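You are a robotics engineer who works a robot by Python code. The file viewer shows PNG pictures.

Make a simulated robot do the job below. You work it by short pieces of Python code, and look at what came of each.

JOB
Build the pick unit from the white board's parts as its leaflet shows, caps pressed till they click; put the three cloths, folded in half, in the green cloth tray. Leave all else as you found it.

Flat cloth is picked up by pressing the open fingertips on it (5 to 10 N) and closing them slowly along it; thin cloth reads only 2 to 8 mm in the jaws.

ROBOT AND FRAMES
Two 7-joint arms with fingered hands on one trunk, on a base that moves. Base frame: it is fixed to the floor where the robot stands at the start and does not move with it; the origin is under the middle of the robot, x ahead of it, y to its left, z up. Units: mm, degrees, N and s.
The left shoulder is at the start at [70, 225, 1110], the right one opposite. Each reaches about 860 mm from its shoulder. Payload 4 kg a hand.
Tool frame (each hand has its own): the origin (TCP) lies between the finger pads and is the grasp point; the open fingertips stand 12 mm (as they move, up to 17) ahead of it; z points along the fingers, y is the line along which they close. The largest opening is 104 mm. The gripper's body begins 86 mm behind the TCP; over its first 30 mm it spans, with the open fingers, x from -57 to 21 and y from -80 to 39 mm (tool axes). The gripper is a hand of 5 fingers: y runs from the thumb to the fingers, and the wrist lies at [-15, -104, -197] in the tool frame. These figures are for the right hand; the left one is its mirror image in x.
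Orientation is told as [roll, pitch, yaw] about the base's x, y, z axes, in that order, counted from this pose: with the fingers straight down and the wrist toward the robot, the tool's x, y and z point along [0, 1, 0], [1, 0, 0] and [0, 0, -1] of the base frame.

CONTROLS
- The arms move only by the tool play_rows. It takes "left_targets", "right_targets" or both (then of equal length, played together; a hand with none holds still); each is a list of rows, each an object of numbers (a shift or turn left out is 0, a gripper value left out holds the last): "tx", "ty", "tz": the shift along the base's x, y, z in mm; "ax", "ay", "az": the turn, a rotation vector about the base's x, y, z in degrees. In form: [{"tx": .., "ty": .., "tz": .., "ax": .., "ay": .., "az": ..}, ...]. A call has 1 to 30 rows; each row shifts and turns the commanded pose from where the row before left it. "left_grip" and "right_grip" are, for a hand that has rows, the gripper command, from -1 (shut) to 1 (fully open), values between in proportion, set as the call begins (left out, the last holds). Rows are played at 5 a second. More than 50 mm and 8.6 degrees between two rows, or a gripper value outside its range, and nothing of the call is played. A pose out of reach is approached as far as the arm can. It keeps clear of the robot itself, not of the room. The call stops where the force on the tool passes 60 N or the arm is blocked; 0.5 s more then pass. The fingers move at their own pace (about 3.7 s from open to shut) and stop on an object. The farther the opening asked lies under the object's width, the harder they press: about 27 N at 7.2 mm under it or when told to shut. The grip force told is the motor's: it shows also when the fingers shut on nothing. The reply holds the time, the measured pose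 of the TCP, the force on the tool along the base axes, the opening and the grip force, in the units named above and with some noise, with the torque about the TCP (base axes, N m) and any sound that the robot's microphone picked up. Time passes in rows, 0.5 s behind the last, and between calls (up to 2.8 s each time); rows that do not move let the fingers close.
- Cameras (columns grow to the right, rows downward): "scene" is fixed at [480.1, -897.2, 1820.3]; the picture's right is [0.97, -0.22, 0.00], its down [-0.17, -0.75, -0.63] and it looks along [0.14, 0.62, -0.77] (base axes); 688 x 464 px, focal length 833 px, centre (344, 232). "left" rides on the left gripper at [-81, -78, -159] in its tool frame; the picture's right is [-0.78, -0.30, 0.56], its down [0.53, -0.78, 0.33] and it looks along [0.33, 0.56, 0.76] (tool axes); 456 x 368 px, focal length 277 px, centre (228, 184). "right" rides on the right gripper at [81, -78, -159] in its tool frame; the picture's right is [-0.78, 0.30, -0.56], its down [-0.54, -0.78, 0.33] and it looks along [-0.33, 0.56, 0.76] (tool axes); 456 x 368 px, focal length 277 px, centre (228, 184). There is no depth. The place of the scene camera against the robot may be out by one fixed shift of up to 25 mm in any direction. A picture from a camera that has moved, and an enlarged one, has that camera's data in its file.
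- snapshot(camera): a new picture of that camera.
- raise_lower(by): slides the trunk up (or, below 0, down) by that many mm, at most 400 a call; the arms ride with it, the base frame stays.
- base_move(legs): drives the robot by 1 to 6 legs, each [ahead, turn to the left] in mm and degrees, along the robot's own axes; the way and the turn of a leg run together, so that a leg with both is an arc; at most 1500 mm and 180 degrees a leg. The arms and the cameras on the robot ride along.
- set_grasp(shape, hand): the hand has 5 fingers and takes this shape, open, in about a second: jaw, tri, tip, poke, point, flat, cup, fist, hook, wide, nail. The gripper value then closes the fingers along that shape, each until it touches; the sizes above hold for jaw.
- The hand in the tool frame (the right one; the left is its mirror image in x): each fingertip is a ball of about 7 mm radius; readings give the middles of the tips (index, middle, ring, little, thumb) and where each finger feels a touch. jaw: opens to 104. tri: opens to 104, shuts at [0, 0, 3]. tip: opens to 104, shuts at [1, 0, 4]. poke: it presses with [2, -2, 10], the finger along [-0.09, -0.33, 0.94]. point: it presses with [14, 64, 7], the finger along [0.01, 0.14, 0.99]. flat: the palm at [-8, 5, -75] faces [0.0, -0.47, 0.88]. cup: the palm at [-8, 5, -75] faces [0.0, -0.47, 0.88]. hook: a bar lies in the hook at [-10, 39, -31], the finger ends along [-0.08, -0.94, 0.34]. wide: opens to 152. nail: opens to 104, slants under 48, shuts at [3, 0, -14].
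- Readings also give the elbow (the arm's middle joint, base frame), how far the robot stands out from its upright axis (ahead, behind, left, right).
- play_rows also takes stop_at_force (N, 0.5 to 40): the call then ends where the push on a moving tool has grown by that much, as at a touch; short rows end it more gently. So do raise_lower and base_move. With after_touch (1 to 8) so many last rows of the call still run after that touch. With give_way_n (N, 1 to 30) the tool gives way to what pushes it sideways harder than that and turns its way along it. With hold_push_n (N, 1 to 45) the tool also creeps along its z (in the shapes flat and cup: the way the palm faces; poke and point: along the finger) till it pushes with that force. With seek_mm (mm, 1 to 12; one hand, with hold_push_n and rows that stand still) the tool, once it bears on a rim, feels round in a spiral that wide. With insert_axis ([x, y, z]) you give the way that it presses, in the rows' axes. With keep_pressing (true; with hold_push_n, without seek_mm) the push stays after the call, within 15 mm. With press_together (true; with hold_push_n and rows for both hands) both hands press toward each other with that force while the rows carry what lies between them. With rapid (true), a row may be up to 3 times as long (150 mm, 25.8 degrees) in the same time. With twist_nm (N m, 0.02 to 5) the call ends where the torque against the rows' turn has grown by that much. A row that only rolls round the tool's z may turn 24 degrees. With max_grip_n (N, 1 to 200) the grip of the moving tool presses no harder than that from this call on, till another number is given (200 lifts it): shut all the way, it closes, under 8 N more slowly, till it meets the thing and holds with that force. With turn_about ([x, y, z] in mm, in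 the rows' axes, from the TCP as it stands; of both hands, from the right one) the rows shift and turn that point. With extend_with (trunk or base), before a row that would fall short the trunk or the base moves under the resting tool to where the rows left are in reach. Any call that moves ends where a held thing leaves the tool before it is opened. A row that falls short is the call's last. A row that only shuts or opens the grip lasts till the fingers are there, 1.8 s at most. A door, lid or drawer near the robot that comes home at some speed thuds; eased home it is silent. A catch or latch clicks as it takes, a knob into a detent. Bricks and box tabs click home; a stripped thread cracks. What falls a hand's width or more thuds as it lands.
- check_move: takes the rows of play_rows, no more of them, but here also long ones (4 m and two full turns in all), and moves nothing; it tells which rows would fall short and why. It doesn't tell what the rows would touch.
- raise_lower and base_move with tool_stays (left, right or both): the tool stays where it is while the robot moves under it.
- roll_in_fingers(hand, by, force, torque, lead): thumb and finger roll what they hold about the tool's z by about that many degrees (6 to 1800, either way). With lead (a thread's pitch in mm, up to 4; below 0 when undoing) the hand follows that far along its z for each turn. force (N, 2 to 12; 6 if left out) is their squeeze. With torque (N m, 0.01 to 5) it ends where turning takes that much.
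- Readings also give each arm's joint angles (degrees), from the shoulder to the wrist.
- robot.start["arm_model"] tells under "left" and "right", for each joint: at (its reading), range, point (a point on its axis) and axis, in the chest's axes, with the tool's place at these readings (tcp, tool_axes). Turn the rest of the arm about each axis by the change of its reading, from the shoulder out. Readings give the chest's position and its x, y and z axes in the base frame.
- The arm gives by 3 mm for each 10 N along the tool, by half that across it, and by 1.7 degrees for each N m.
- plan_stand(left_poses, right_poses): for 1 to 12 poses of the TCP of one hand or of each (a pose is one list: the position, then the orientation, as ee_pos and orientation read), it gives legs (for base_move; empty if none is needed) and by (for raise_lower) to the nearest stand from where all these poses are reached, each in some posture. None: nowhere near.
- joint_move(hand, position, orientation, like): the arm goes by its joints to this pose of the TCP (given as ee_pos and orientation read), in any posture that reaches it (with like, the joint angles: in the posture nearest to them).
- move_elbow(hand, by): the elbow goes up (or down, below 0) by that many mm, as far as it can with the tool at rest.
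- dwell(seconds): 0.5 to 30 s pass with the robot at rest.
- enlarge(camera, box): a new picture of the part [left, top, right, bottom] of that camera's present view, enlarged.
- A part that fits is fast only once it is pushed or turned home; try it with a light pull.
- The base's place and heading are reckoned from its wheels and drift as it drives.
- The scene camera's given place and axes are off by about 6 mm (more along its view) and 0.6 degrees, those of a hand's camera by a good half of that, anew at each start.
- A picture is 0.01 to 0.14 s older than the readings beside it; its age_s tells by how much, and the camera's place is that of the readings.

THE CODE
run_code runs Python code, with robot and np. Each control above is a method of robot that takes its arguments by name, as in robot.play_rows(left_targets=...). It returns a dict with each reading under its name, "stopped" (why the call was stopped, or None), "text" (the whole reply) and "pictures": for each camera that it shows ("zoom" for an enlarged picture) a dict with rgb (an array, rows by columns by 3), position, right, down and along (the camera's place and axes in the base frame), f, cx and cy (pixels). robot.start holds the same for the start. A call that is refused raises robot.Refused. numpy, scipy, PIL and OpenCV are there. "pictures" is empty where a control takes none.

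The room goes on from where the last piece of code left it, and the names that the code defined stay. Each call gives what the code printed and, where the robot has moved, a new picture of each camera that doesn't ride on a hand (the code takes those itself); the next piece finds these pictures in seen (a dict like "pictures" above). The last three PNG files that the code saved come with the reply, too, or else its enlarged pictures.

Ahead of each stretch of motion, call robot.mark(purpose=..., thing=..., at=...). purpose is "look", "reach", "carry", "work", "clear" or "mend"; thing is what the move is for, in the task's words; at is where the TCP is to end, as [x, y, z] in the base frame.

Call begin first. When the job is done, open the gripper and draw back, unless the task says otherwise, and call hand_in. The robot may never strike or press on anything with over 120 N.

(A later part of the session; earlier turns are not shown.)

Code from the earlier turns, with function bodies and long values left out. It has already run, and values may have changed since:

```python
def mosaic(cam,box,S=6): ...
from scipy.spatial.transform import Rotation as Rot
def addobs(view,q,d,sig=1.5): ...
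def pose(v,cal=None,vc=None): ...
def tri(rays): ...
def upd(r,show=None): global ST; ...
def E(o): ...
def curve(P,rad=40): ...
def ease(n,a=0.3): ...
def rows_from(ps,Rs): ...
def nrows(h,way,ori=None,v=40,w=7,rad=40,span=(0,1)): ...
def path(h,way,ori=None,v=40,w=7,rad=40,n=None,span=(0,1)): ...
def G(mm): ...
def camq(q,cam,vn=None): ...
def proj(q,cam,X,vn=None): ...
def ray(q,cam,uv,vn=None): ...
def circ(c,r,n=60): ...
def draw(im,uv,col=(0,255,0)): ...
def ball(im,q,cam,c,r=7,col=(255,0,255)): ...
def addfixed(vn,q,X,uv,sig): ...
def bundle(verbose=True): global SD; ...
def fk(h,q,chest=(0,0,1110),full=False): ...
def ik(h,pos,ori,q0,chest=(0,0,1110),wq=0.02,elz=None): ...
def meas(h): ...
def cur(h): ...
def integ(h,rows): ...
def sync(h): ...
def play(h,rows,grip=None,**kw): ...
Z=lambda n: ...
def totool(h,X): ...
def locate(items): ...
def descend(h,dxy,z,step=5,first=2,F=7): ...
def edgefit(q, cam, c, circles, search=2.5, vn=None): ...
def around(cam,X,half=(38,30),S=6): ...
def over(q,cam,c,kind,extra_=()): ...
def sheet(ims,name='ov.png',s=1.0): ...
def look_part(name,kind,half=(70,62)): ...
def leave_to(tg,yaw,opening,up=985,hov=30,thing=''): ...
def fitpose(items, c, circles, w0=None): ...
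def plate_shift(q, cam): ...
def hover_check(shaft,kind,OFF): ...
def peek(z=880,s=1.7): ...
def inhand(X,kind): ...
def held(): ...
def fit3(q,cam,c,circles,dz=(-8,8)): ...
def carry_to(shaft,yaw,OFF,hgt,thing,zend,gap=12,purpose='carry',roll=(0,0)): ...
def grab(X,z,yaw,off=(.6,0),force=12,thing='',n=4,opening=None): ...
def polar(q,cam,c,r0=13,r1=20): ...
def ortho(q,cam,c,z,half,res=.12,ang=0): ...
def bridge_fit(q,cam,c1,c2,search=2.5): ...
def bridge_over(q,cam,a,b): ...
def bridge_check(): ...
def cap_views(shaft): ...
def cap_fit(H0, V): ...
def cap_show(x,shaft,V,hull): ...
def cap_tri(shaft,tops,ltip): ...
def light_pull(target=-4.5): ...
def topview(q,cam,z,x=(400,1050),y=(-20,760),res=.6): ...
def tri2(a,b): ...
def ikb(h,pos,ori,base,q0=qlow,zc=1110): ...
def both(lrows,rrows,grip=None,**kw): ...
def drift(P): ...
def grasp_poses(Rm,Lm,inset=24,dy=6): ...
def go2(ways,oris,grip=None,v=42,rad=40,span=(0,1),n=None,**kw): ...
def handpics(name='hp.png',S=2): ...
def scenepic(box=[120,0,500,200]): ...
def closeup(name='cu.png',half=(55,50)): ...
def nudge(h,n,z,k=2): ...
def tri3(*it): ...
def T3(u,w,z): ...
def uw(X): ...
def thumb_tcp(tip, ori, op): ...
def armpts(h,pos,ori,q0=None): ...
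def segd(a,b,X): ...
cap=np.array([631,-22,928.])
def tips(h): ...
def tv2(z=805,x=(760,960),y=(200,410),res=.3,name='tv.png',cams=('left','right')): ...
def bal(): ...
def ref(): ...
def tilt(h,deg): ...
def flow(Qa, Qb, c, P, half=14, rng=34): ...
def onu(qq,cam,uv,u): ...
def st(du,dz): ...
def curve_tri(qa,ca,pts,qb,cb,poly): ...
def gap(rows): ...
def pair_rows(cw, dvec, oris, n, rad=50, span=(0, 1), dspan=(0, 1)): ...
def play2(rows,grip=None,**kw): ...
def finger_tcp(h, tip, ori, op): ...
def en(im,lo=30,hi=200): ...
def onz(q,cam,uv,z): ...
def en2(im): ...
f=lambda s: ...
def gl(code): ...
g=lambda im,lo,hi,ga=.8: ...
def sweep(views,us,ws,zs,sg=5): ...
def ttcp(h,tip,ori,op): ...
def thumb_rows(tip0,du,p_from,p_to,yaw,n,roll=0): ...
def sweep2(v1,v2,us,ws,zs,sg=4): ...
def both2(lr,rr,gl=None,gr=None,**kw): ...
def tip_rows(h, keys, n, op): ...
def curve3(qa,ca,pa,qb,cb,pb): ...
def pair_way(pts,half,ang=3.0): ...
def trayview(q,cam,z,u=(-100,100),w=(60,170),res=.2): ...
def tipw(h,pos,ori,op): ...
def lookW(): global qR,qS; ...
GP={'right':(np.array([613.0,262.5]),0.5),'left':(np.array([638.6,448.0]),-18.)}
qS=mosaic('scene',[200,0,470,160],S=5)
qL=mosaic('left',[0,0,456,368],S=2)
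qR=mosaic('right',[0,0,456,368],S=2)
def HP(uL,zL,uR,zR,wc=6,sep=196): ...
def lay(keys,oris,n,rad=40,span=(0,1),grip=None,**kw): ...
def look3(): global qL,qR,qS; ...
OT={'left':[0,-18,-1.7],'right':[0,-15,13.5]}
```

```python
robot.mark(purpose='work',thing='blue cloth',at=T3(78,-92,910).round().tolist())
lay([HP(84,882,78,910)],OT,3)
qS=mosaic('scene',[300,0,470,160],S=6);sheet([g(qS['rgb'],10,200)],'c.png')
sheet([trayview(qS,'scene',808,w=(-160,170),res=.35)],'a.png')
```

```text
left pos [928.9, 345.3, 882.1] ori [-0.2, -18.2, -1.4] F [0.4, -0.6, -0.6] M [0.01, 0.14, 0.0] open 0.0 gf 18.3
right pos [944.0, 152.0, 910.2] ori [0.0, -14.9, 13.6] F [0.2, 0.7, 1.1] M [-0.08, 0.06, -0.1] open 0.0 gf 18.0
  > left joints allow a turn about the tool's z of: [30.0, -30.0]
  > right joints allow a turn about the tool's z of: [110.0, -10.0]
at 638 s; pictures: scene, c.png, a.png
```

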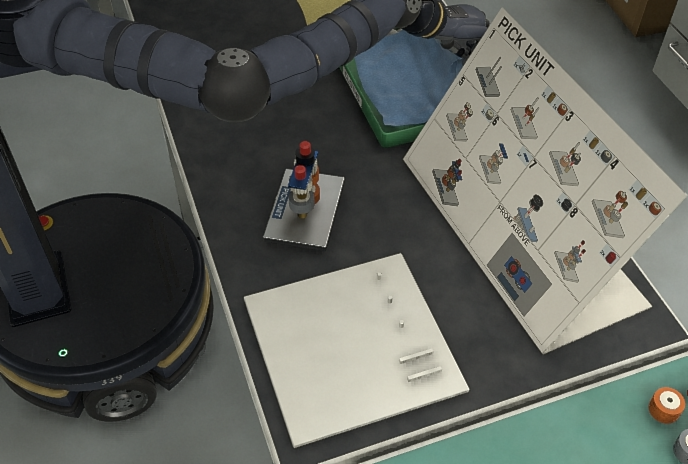

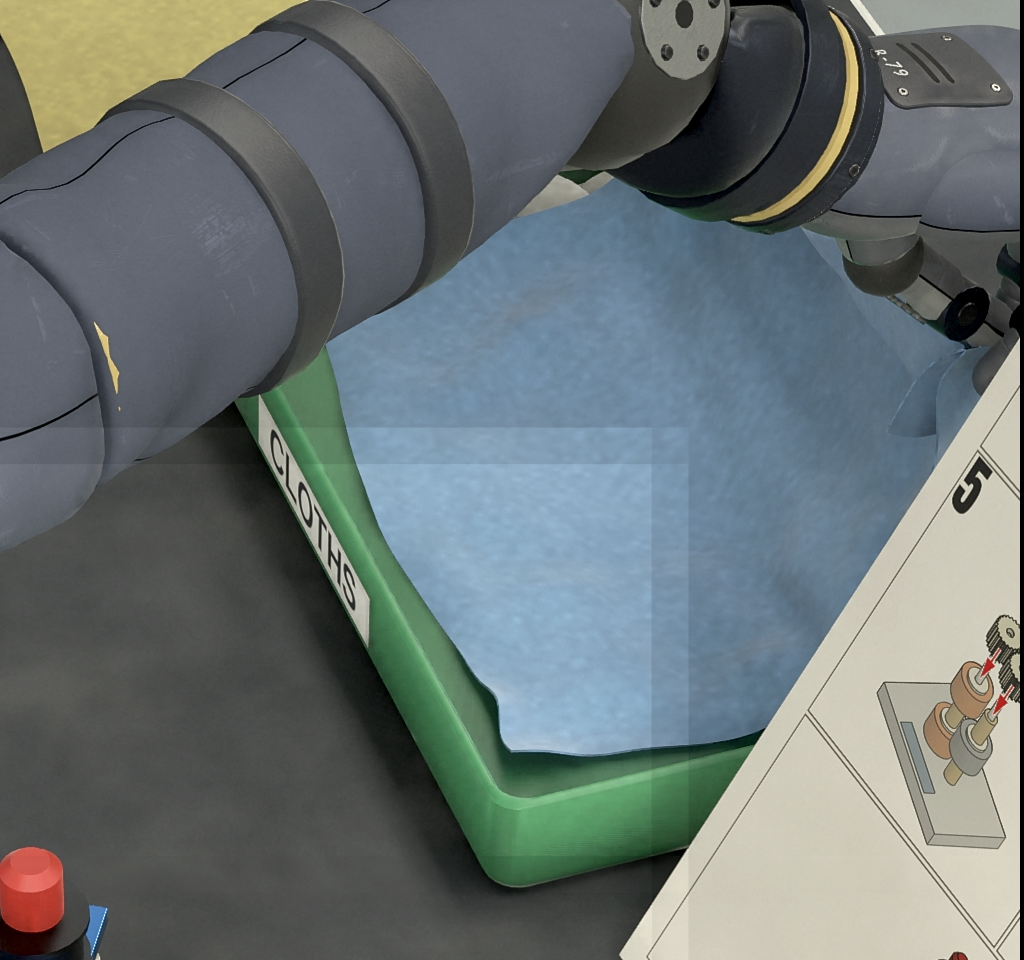

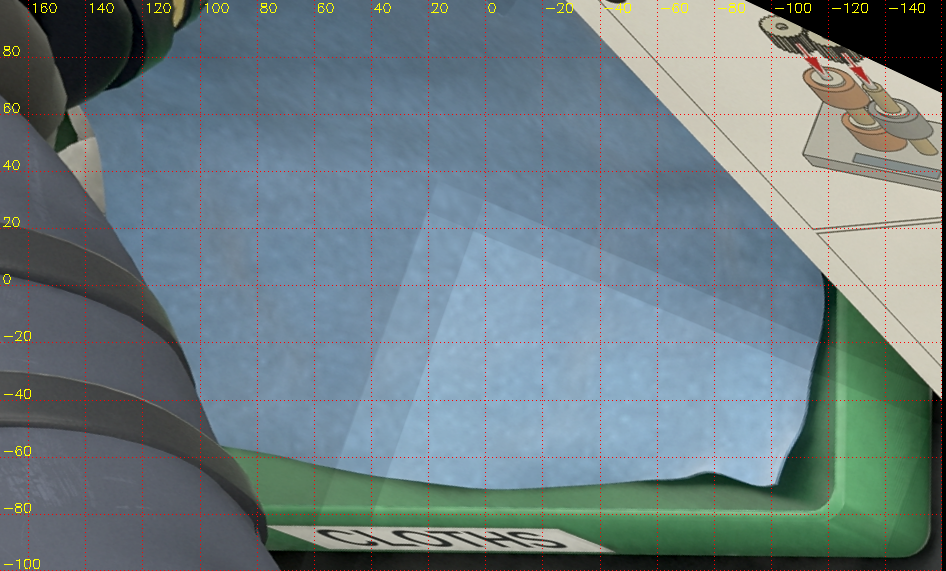

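```python
robot.mark(purpose='work',thing='blue cloth',at=T3(-24,-92,842).round().tolist())
OT={'left':[0,0,-1.7],'right':[0,0,13.5]}
lay([HP(74,868,62,888),HP(48,858,28,872),HP(26,850,-4,856),HP(10,842,-24,842)],OT,10,rad=20,span=(.1,1))
def look4(z=812):
    global qL,qR,qS
    qL=mosaic('left',[150,60,456,368],S=3);qR=mosaic('right',[0,60,306,368],S=3);qS=mosaic('scene',[300,0,470,160],S=6)
    sheet([g(qL['rgb'],15,170),g(qR['rgb'],15,170)],'b.png');sheet([g(qS['rgb'],10,200)],'c.png')
    sheet([trayview(qL,'left',z,w=(-160,170),res=.5),trayview(qR,'right',z,w=(-160,170),res=.5),trayview(qS,'scene',z,w=(-160,170),res=.5)],'a.png')
look4()
```

```text
left pos [855.7, 337.5, 841.8] ori [0.3, -0.2, -1.8] F [0.7, -2.3, 0.9] M [0.29, 0.21, 0.2] open 0.0 gf 17.9
right pos [842.3, 141.7, 842.1] ori [0.1, 0.0, 13.3] F [0.0, 2.2, 1.8] M [-0.33, 0.04, -0.12] open 0.0 gf 17.6
  > left joints allow a turn about the tool's z of: [70.0, -40.0]
  > right joints allow a turn about the tool's z of: [140.0, -100.0]
at 641 s; pictures: scene, b.png, c.png, a.png
```

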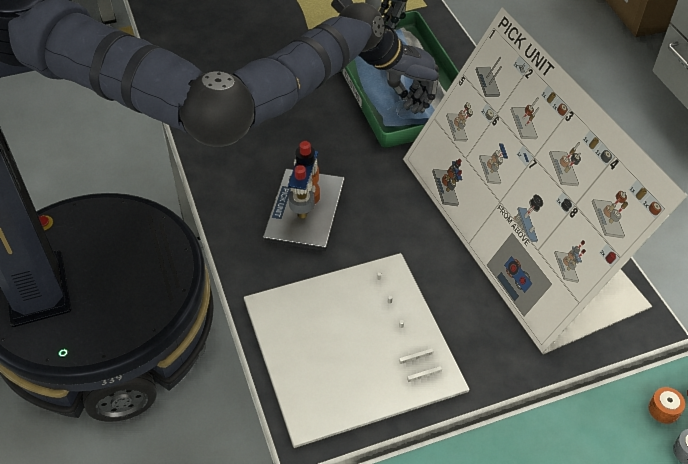

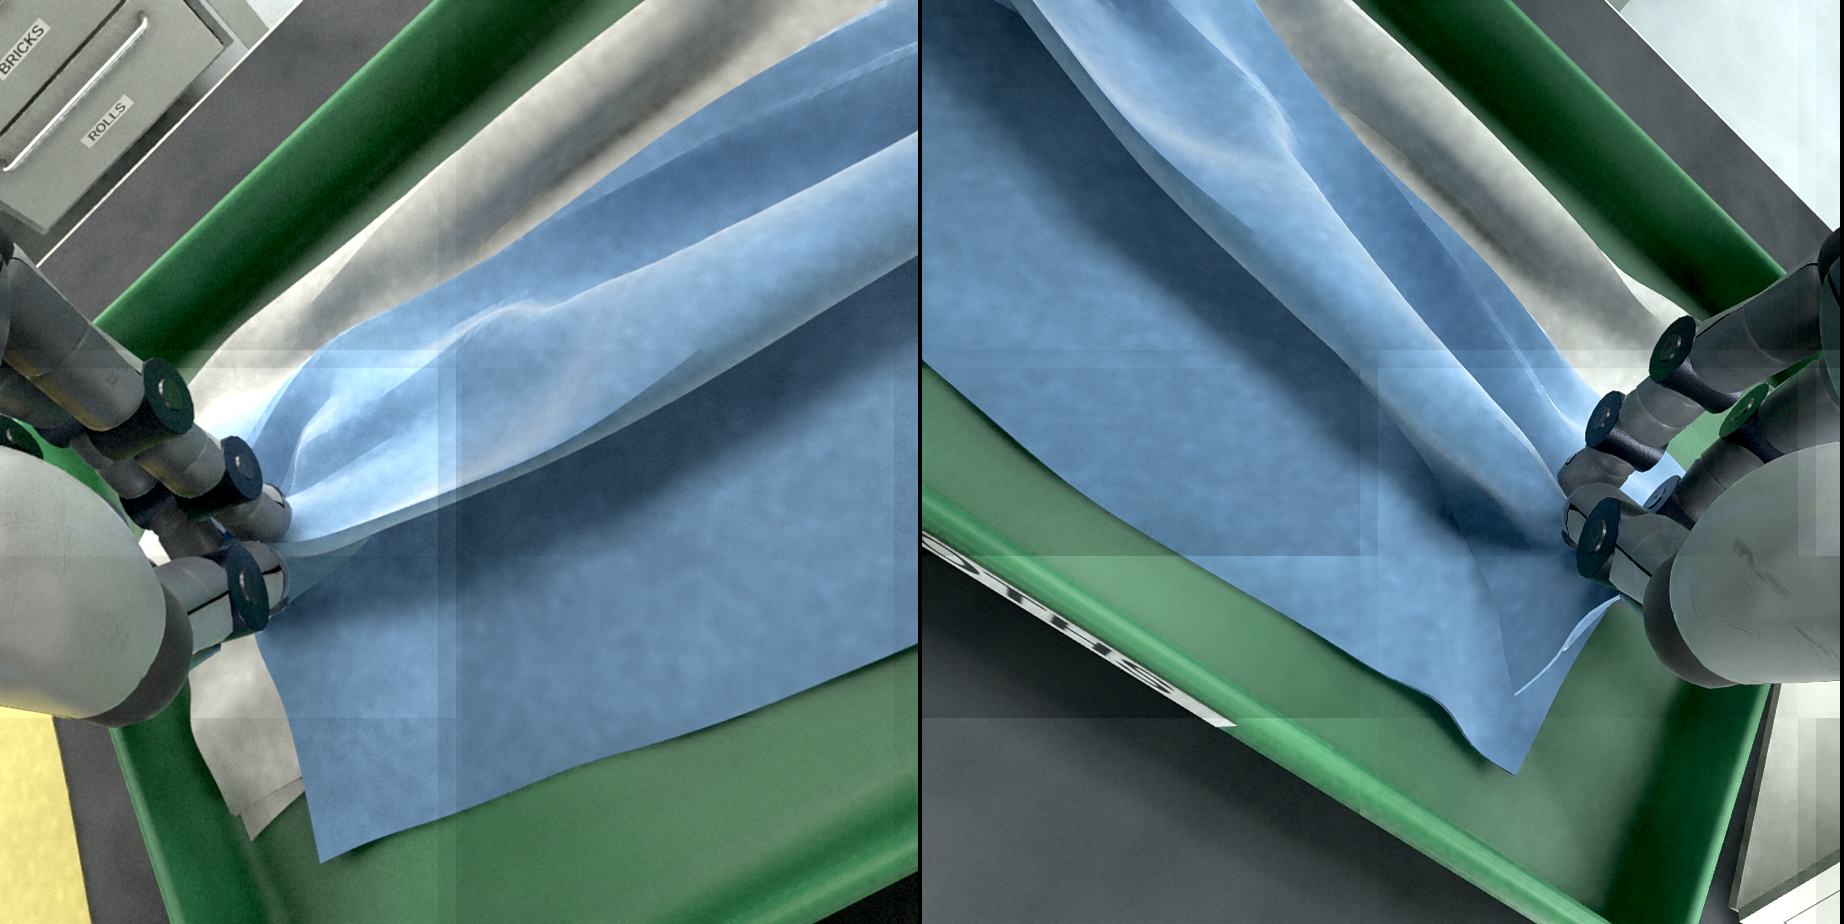

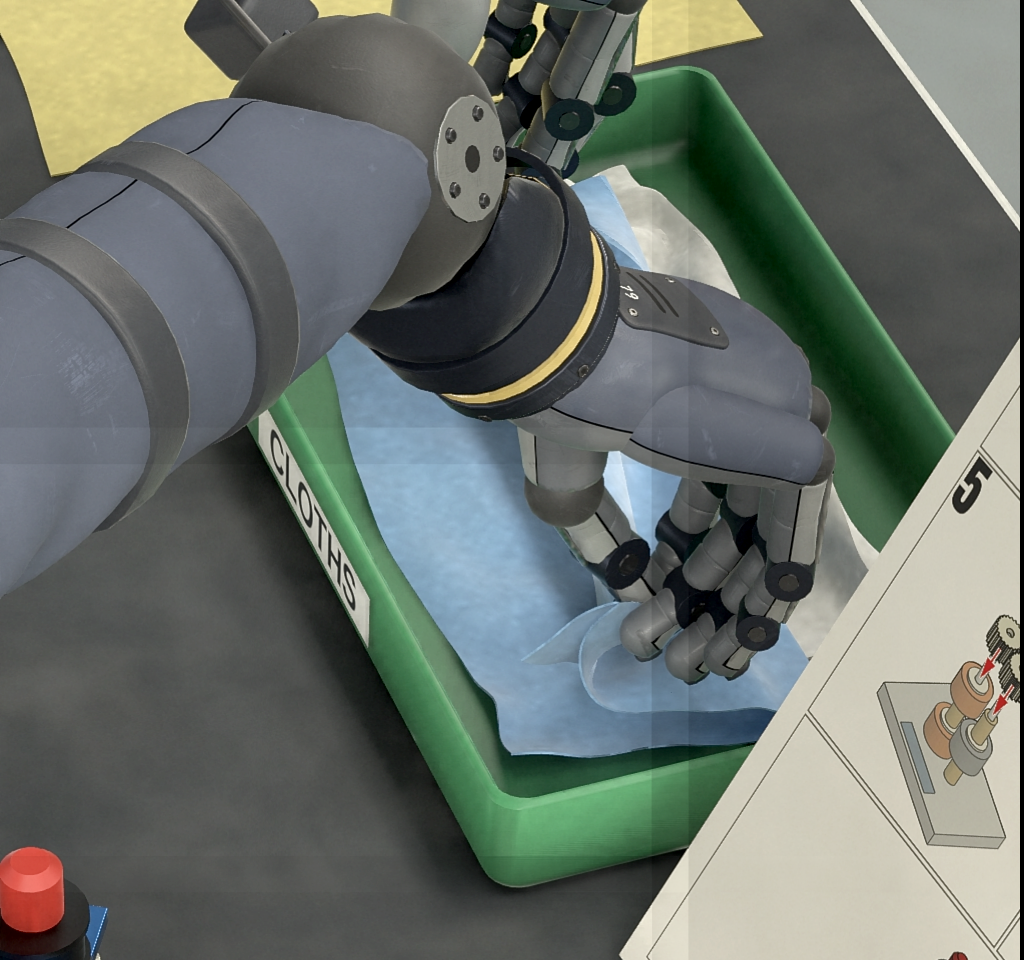

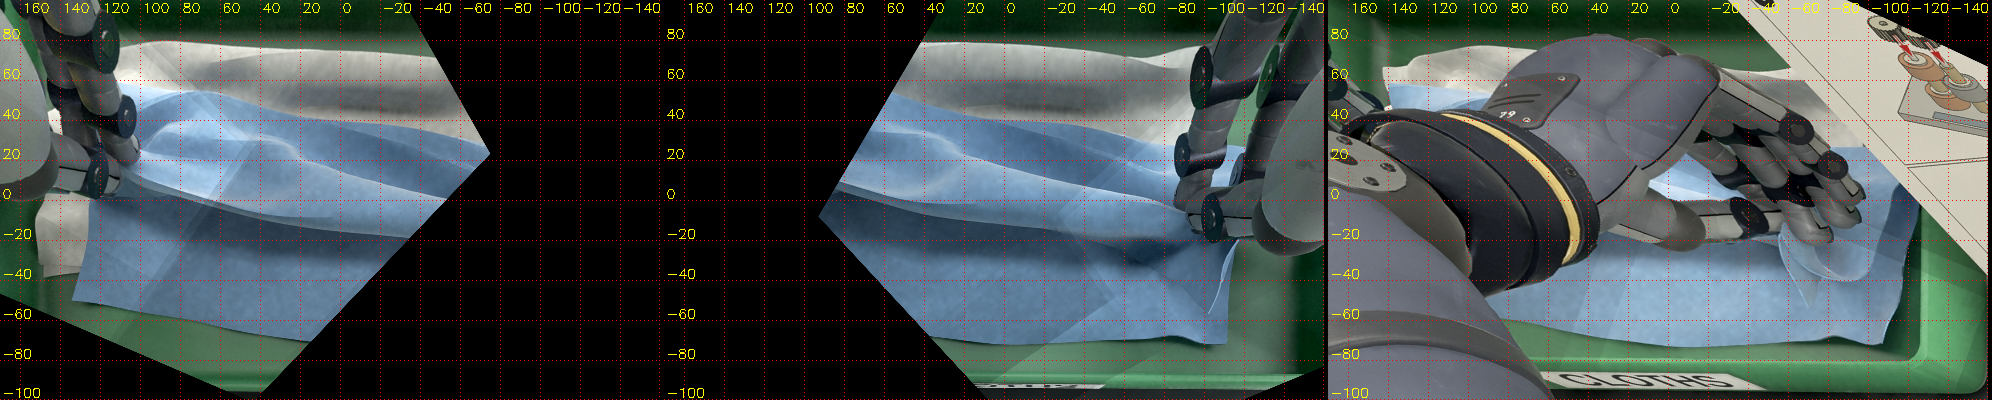

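```python
robot.mark(purpose='work',thing='blue cloth',at=T3(-54,-92,866).round().tolist())
OT={'left':[0,6,-1.7],'right':[0,6,13.5]}
lay([HP(4,862,-32,864),HP(-16,864,-54,866,sep=199)],OT,6,rad=10)
look4()
```

```text
left pos [828.8, 335.4, 864.1] ori [0.1, 6.3, -1.9] F [0.9, -1.6, 0.0] M [0.13, 0.18, 0.03] open 0.0 gf 17.5
right pos [813.2, 137.0, 866.2] ori [0.0, 6.1, 13.7] F [1.0, 2.8, 1.6] M [-0.21, 0.15, -0.32] open 0.0 gf 18.2
  > left joints allow a turn about the tool's z of: [70.0, -40.0]
  > right joints allow a turn about the tool's z of: [140.0, -100.0]
at 643 s; pictures: scene, b.png, c.png, a.png
```

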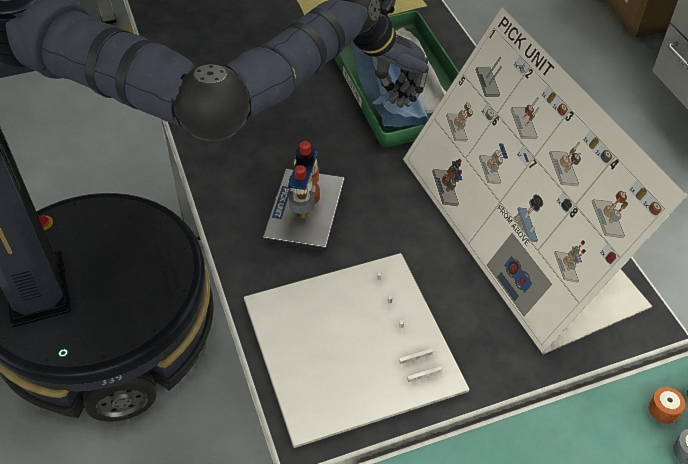

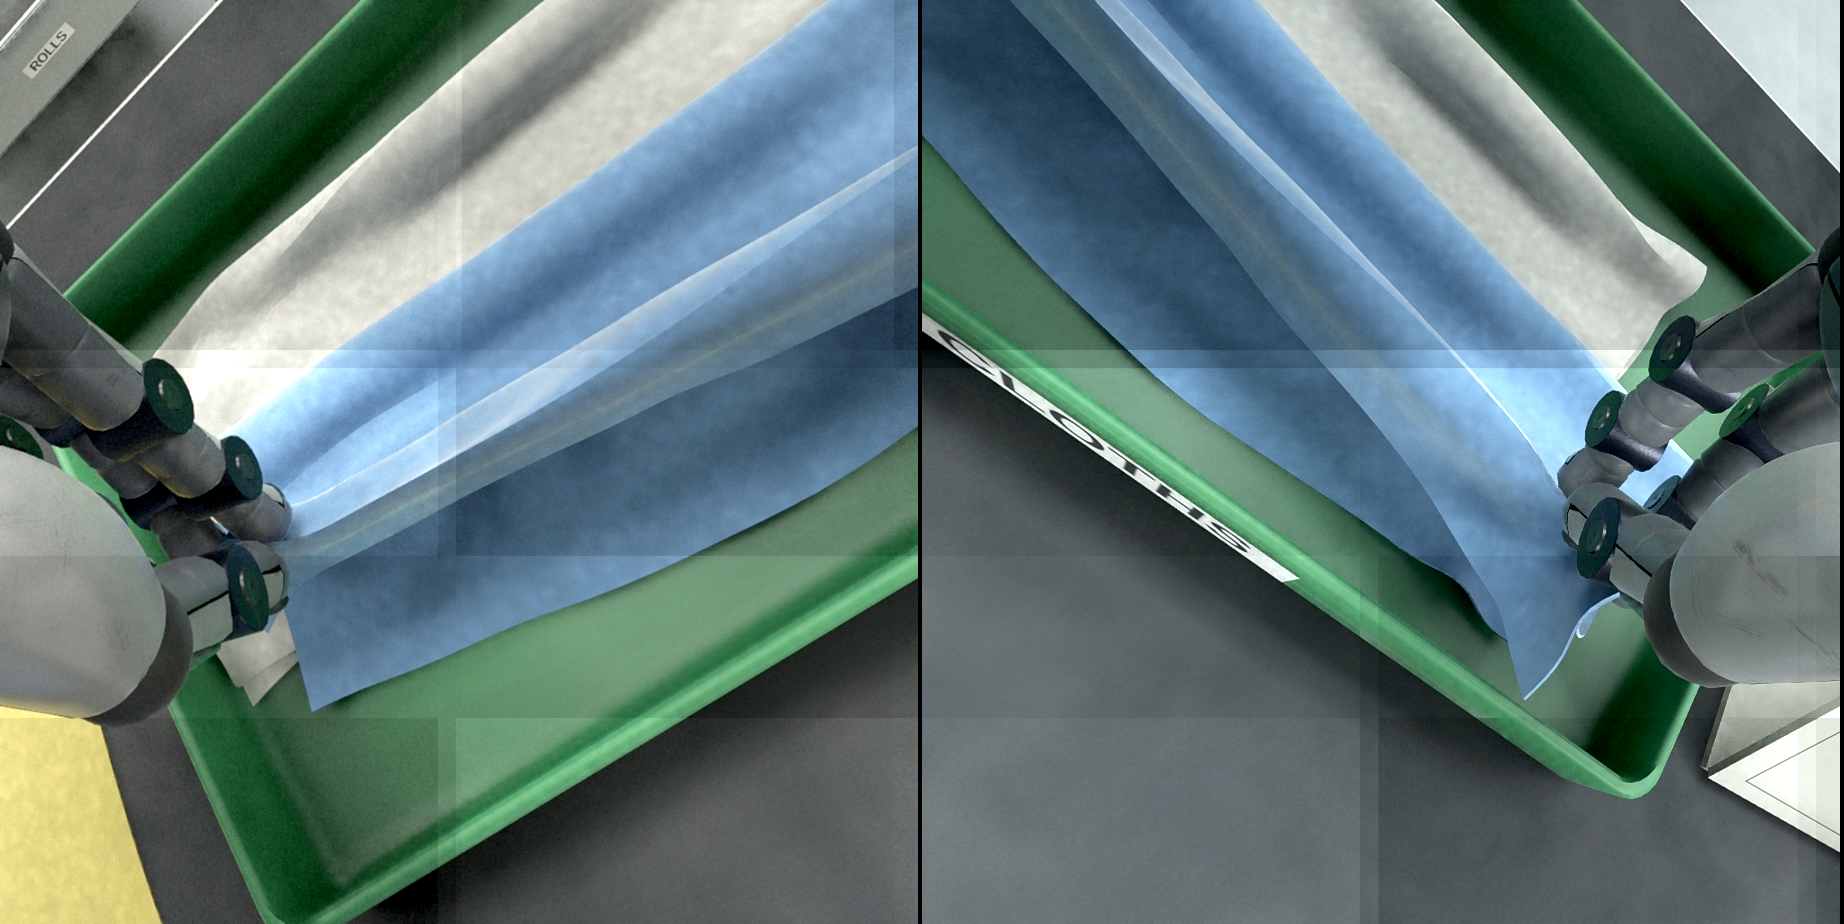

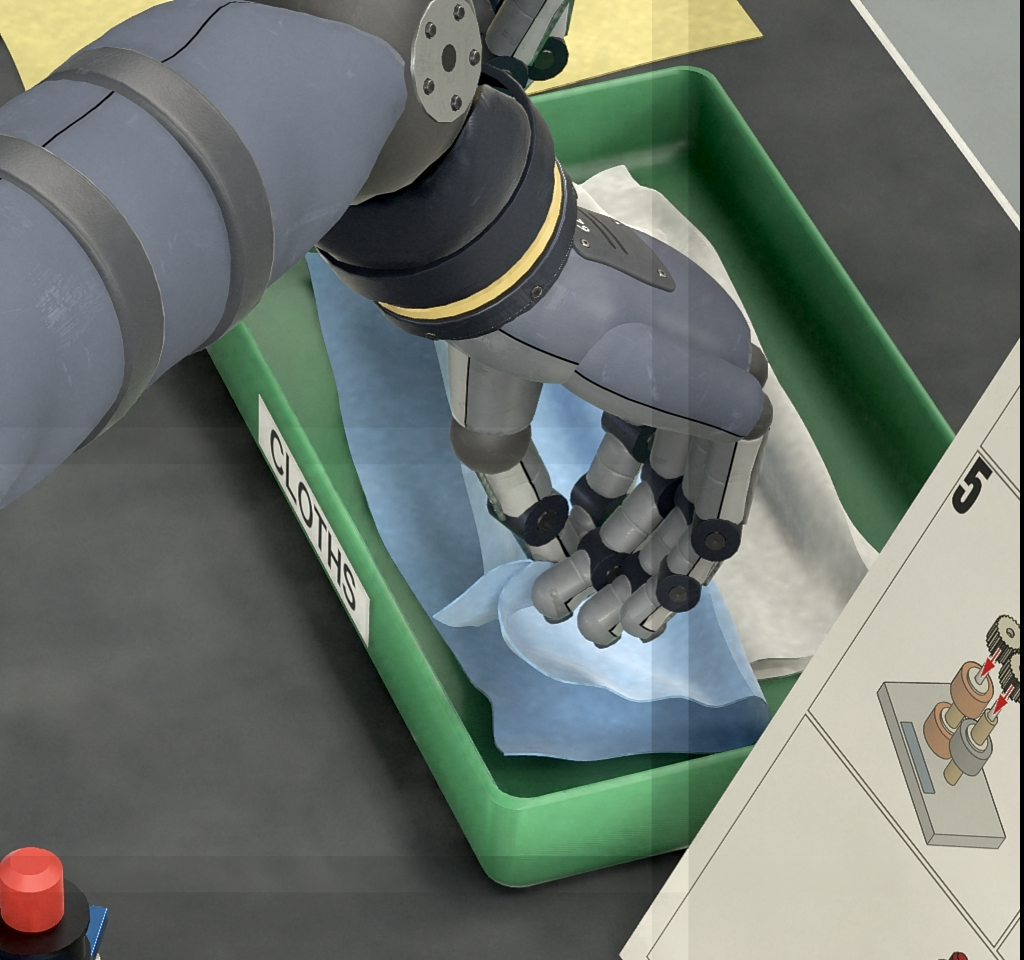

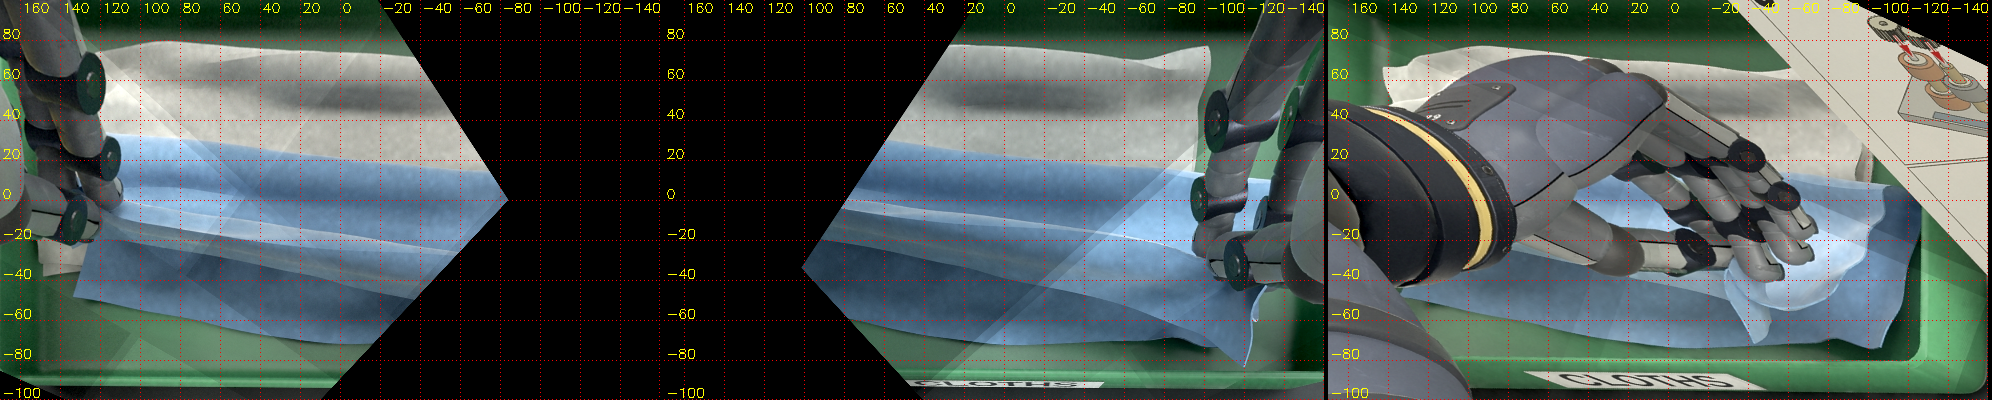

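```python
def keyrows(h,keys,n,rad=20):
    # keys: (position, orientation); orientation is spread along the way
    p0,q0=cur(h);K=[p0]+[k[0] for k in keys];pts,L=curve(K,rad);s=ease(n)
    ps=np.array([np.interp(s*L[-1],L,pts[:,k]) for k in range(3)]).T
    d=np.r_[0,np.cumsum(np.linalg.norm(np.diff(K,axis=0),axis=1))];d/=d[-1]
    from scipy.spatial.transform import Slerp
    sl=Slerp(d,Rot.concatenate([q0]+[E(k[1]) for k in keys]))
    return rows_from(ps,[sl(min(1,x)) for x in s])
def lay2(keys,n,rad=20,grip=None,run=True,yaw=(-1.7,13.5),**kw):
    # keys: (uL,zL,pitchL,uR,zR,pitchR)
    rows={}
    for i,h in enumerate(('left','right')):
        rows[h]=keyrows(h,[(HP(k[0],k[1],k[3],k[4],**HPK)[h],[0,k[2+3*i],yaw[i]]) for k in keys],n,rad)
    if not run: return rows
    return play2(rows,grip,**kw)
HPK=dict(wc=6,sep=197)
for u_,z_,p_ in[(72,864,-8),(40,872,5),(4,850,15),(4,850,20),(4,850,25)]:
    q,e,P=armpts('left',T3(u_,103,z_),[0,p_,-1.7]);print('L',u_,z_,p_,round(e,1),q.round())
for u_,z_,p_ in[(58,882,-5),(-42,850,25),(-42,850,35)]:
    q,e,P=armpts('right',T3(u_,-91,z_),[0,p_,13.5]);print('R',u_,z_,p_,round(e,1),q.round(),P[5].round(),round(segd(P[3],P[5],cap)))
K1=[(15,878,0,-15,892,2),(50,876,-6,30,896,-3),(72,864,-10,58,882,-6)]
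rows=lay2(K1,8,run=False);print(robot.check_move(left_targets=rows['left'],right_targets=rows['right'])['text'][:100])
```

```text
L 72 864 -8 0.0 [ 83.  -8. -89.  40.  50. -54.  53.]
L 40 872 5 0.0 [ 85. -11. -84.  33.  61. -64.  41.]
L 4 850 15 0.0 [ 83. -13. -82.  30.  65. -71.  37.]
L 4 850 20 2.5 [ 85. -22. -84.  10.  74. -71.  26.]
L 4 850 25 10.3 [ 86. -22. -86.   9.  79. -72.  24.]
R 58 882 -5 0.0 [ 88.  42. -95.  69.  72. -45.  28.] [ 810.  107. 1069.] 165
R -42 850 25 0.0 [ 89.  40. -95.  67.  87. -73.  21.] [ 817.  122. 1073.] 170
R -42 850 35 0.0 [ 88.  31. -93.  52.  91. -83.  13.] [ 855.  131. 1071.] 174
every row is in reach
left fingertips at the last pose, as now bent (base frame): [[918.0, 338.0, 86
at 643 s; pictures: scene
```

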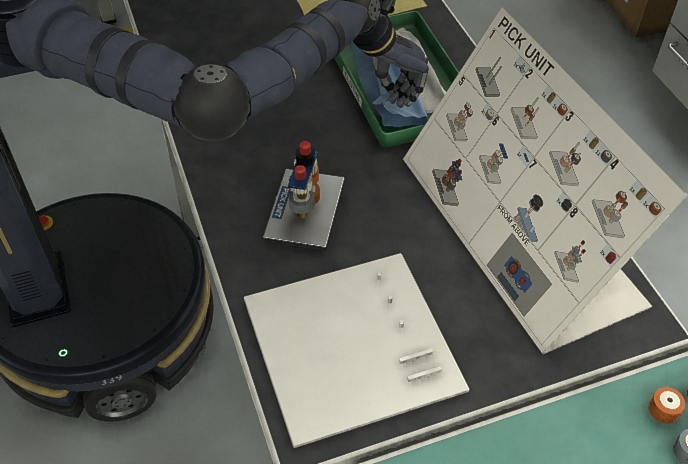

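```python
robot.mark(purpose='mend',thing='blue cloth',at=T3(-32,-91,858).round().tolist())
lay2(K1,8)
K2=[(50,864,0,28,882,8),(26,860,9,-8,874,22),(10,853,15,-32,858,34)]
lay2(K2,9)
look4()
```

```text
left pos [916.9, 345.4, 864.5] ori [-0.1, -10.3, -1.6] F [1.6, -2.2, -0.9] M [0.28, 0.15, 0.16] open 0.0 gf 17.8
right pos [924.5, 149.1, 881.7] ori [-0.3, -6.0, 13.9] F [1.4, 3.0, 0.5] M [-0.46, 0.2, -0.25] open 0.0 gf 17.8
  > left joints allow a turn about the tool's z of: [50.0, -30.0]
  > right joints allow a turn about the tool's z of: [100.0, -60.0]
left pos [855.6, 335.6, 852.8] ori [-0.1, 15.1, -1.7] F [0.8, -1.9, 0.8] M [0.06, 0.26, -0.01] open 0.0 gf 18.4
right pos [834.8, 140.5, 857.9] ori [-0.1, 34.1, 13.5] F [1.2, 0.7, 0.8] M [0.08, -0.11, -0.02] open 0.0 gf 17.8
  > left joints allow a turn about the tool's z of: [30.0, -10.0]
  > right joints allow a turn about the tool's z of: [70.0, -30.0]
at 647 s; pictures: scene, b.png, c.png, a.png
```

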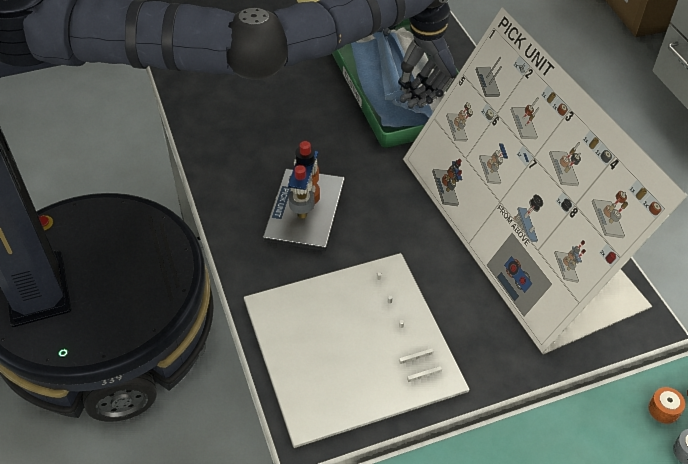

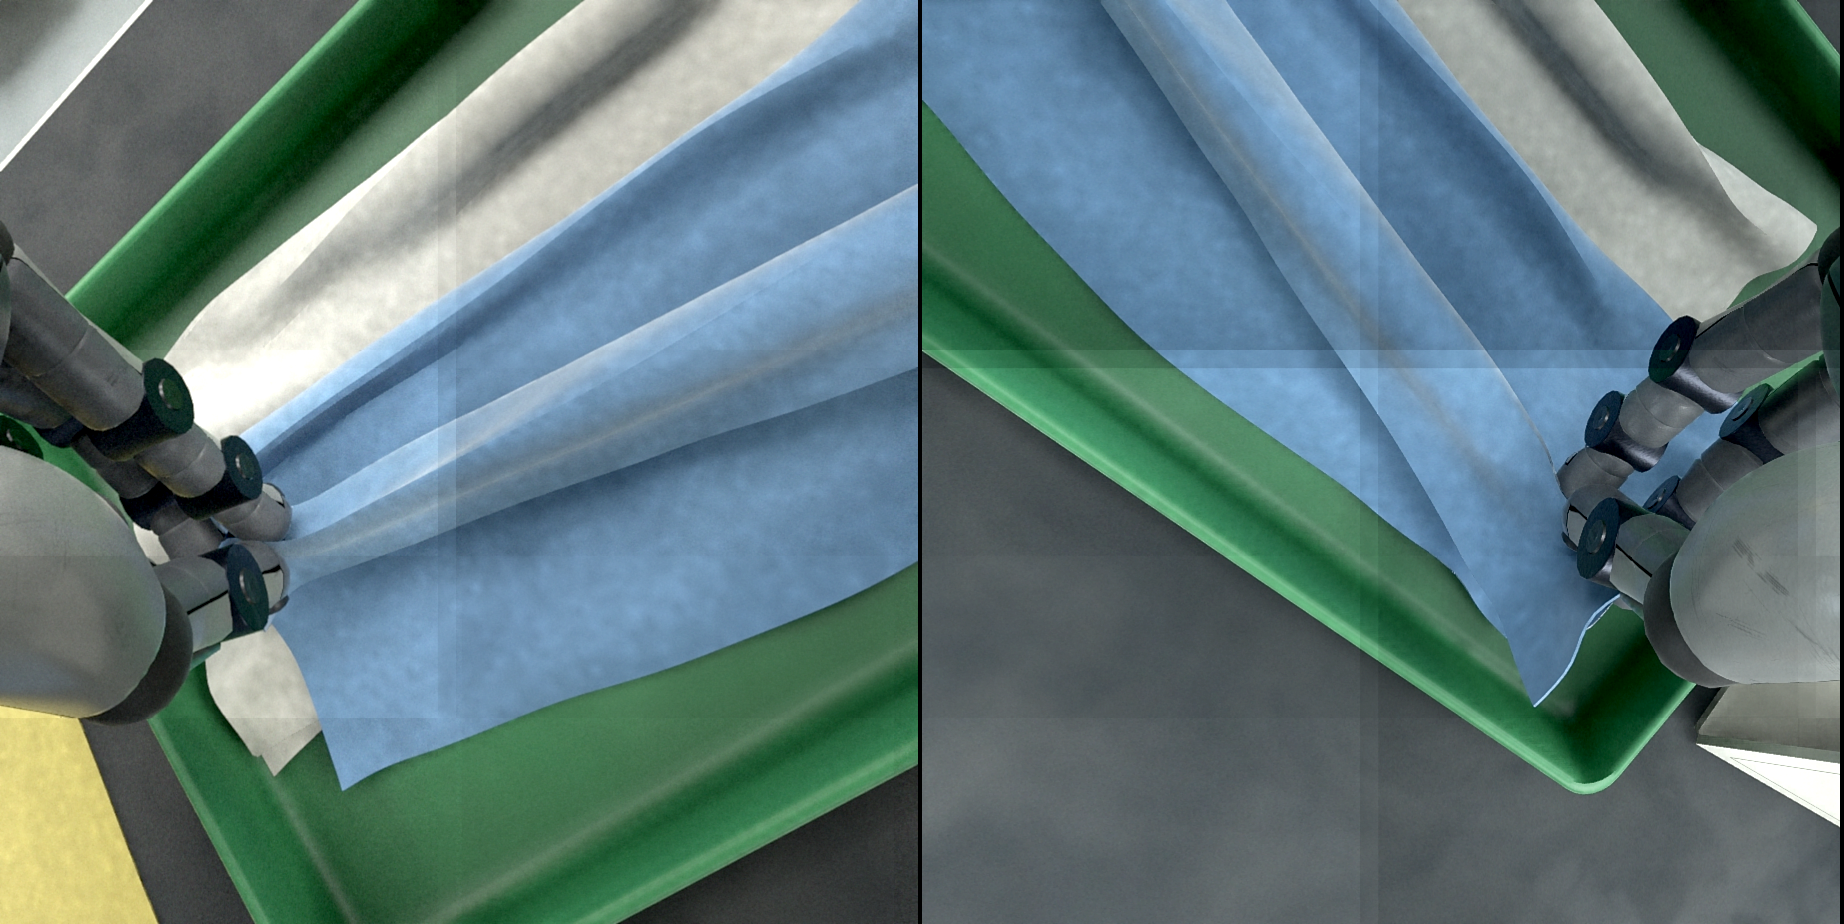

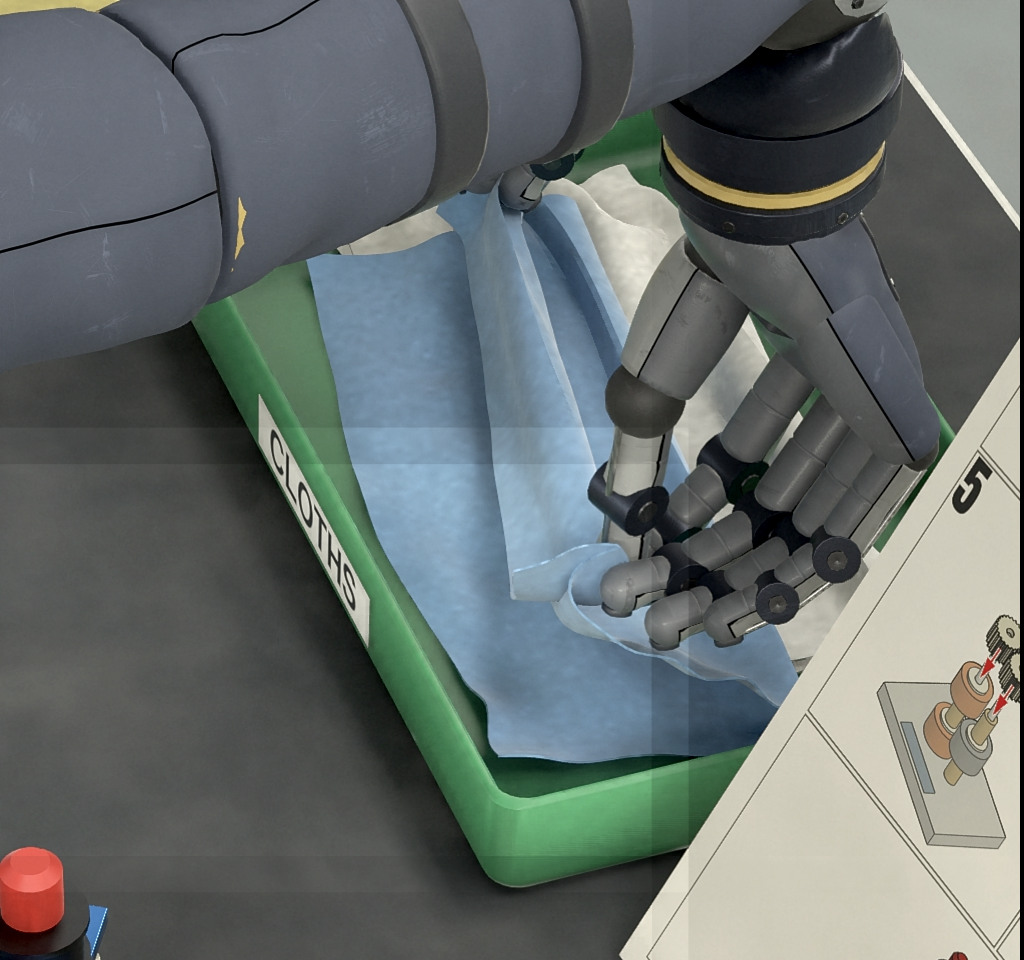

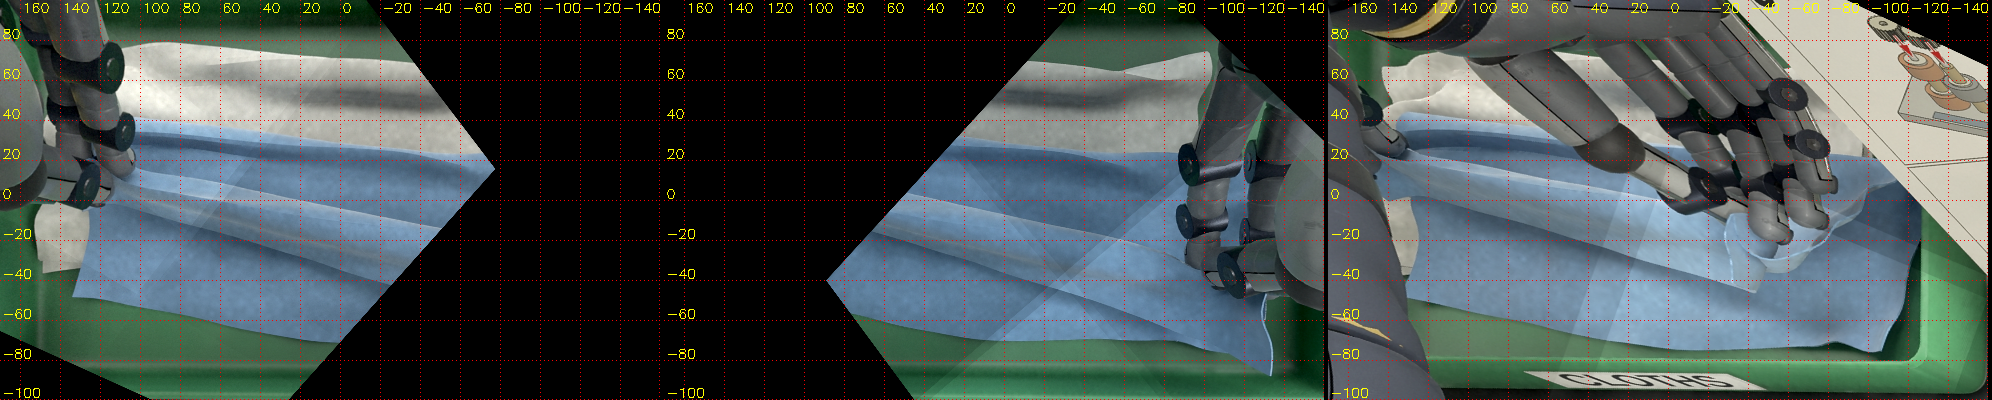

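```python
robot.mark(purpose='work',thing='blue cloth',at=T3(-27,-91,836).round().tolist())
lay2([(16,834,15,-27,835,34)],5,stop_at_force=8)
look4()
```

```text
left pos [861.3, 337.6, 833.7] ori [-0.1, 15.1, -1.7] F [0.7, -1.1, 1.8] M [-0.04, 0.31, 0.05] open 0.0 gf 18.2
right pos [839.6, 141.6, 834.9] ori [-0.1, 34.0, 13.5] F [2.5, 1.0, -0.3] M [0.04, 0.23, 0.05] open 0.0 gf 18.5
  > left joints allow a turn about the tool's z of: [20.0, 0.0]
  > right joints allow a turn about the tool's z of: [70.0, -30.0]
at 649 s; pictures: scene, b.png, c.png, a.png
```

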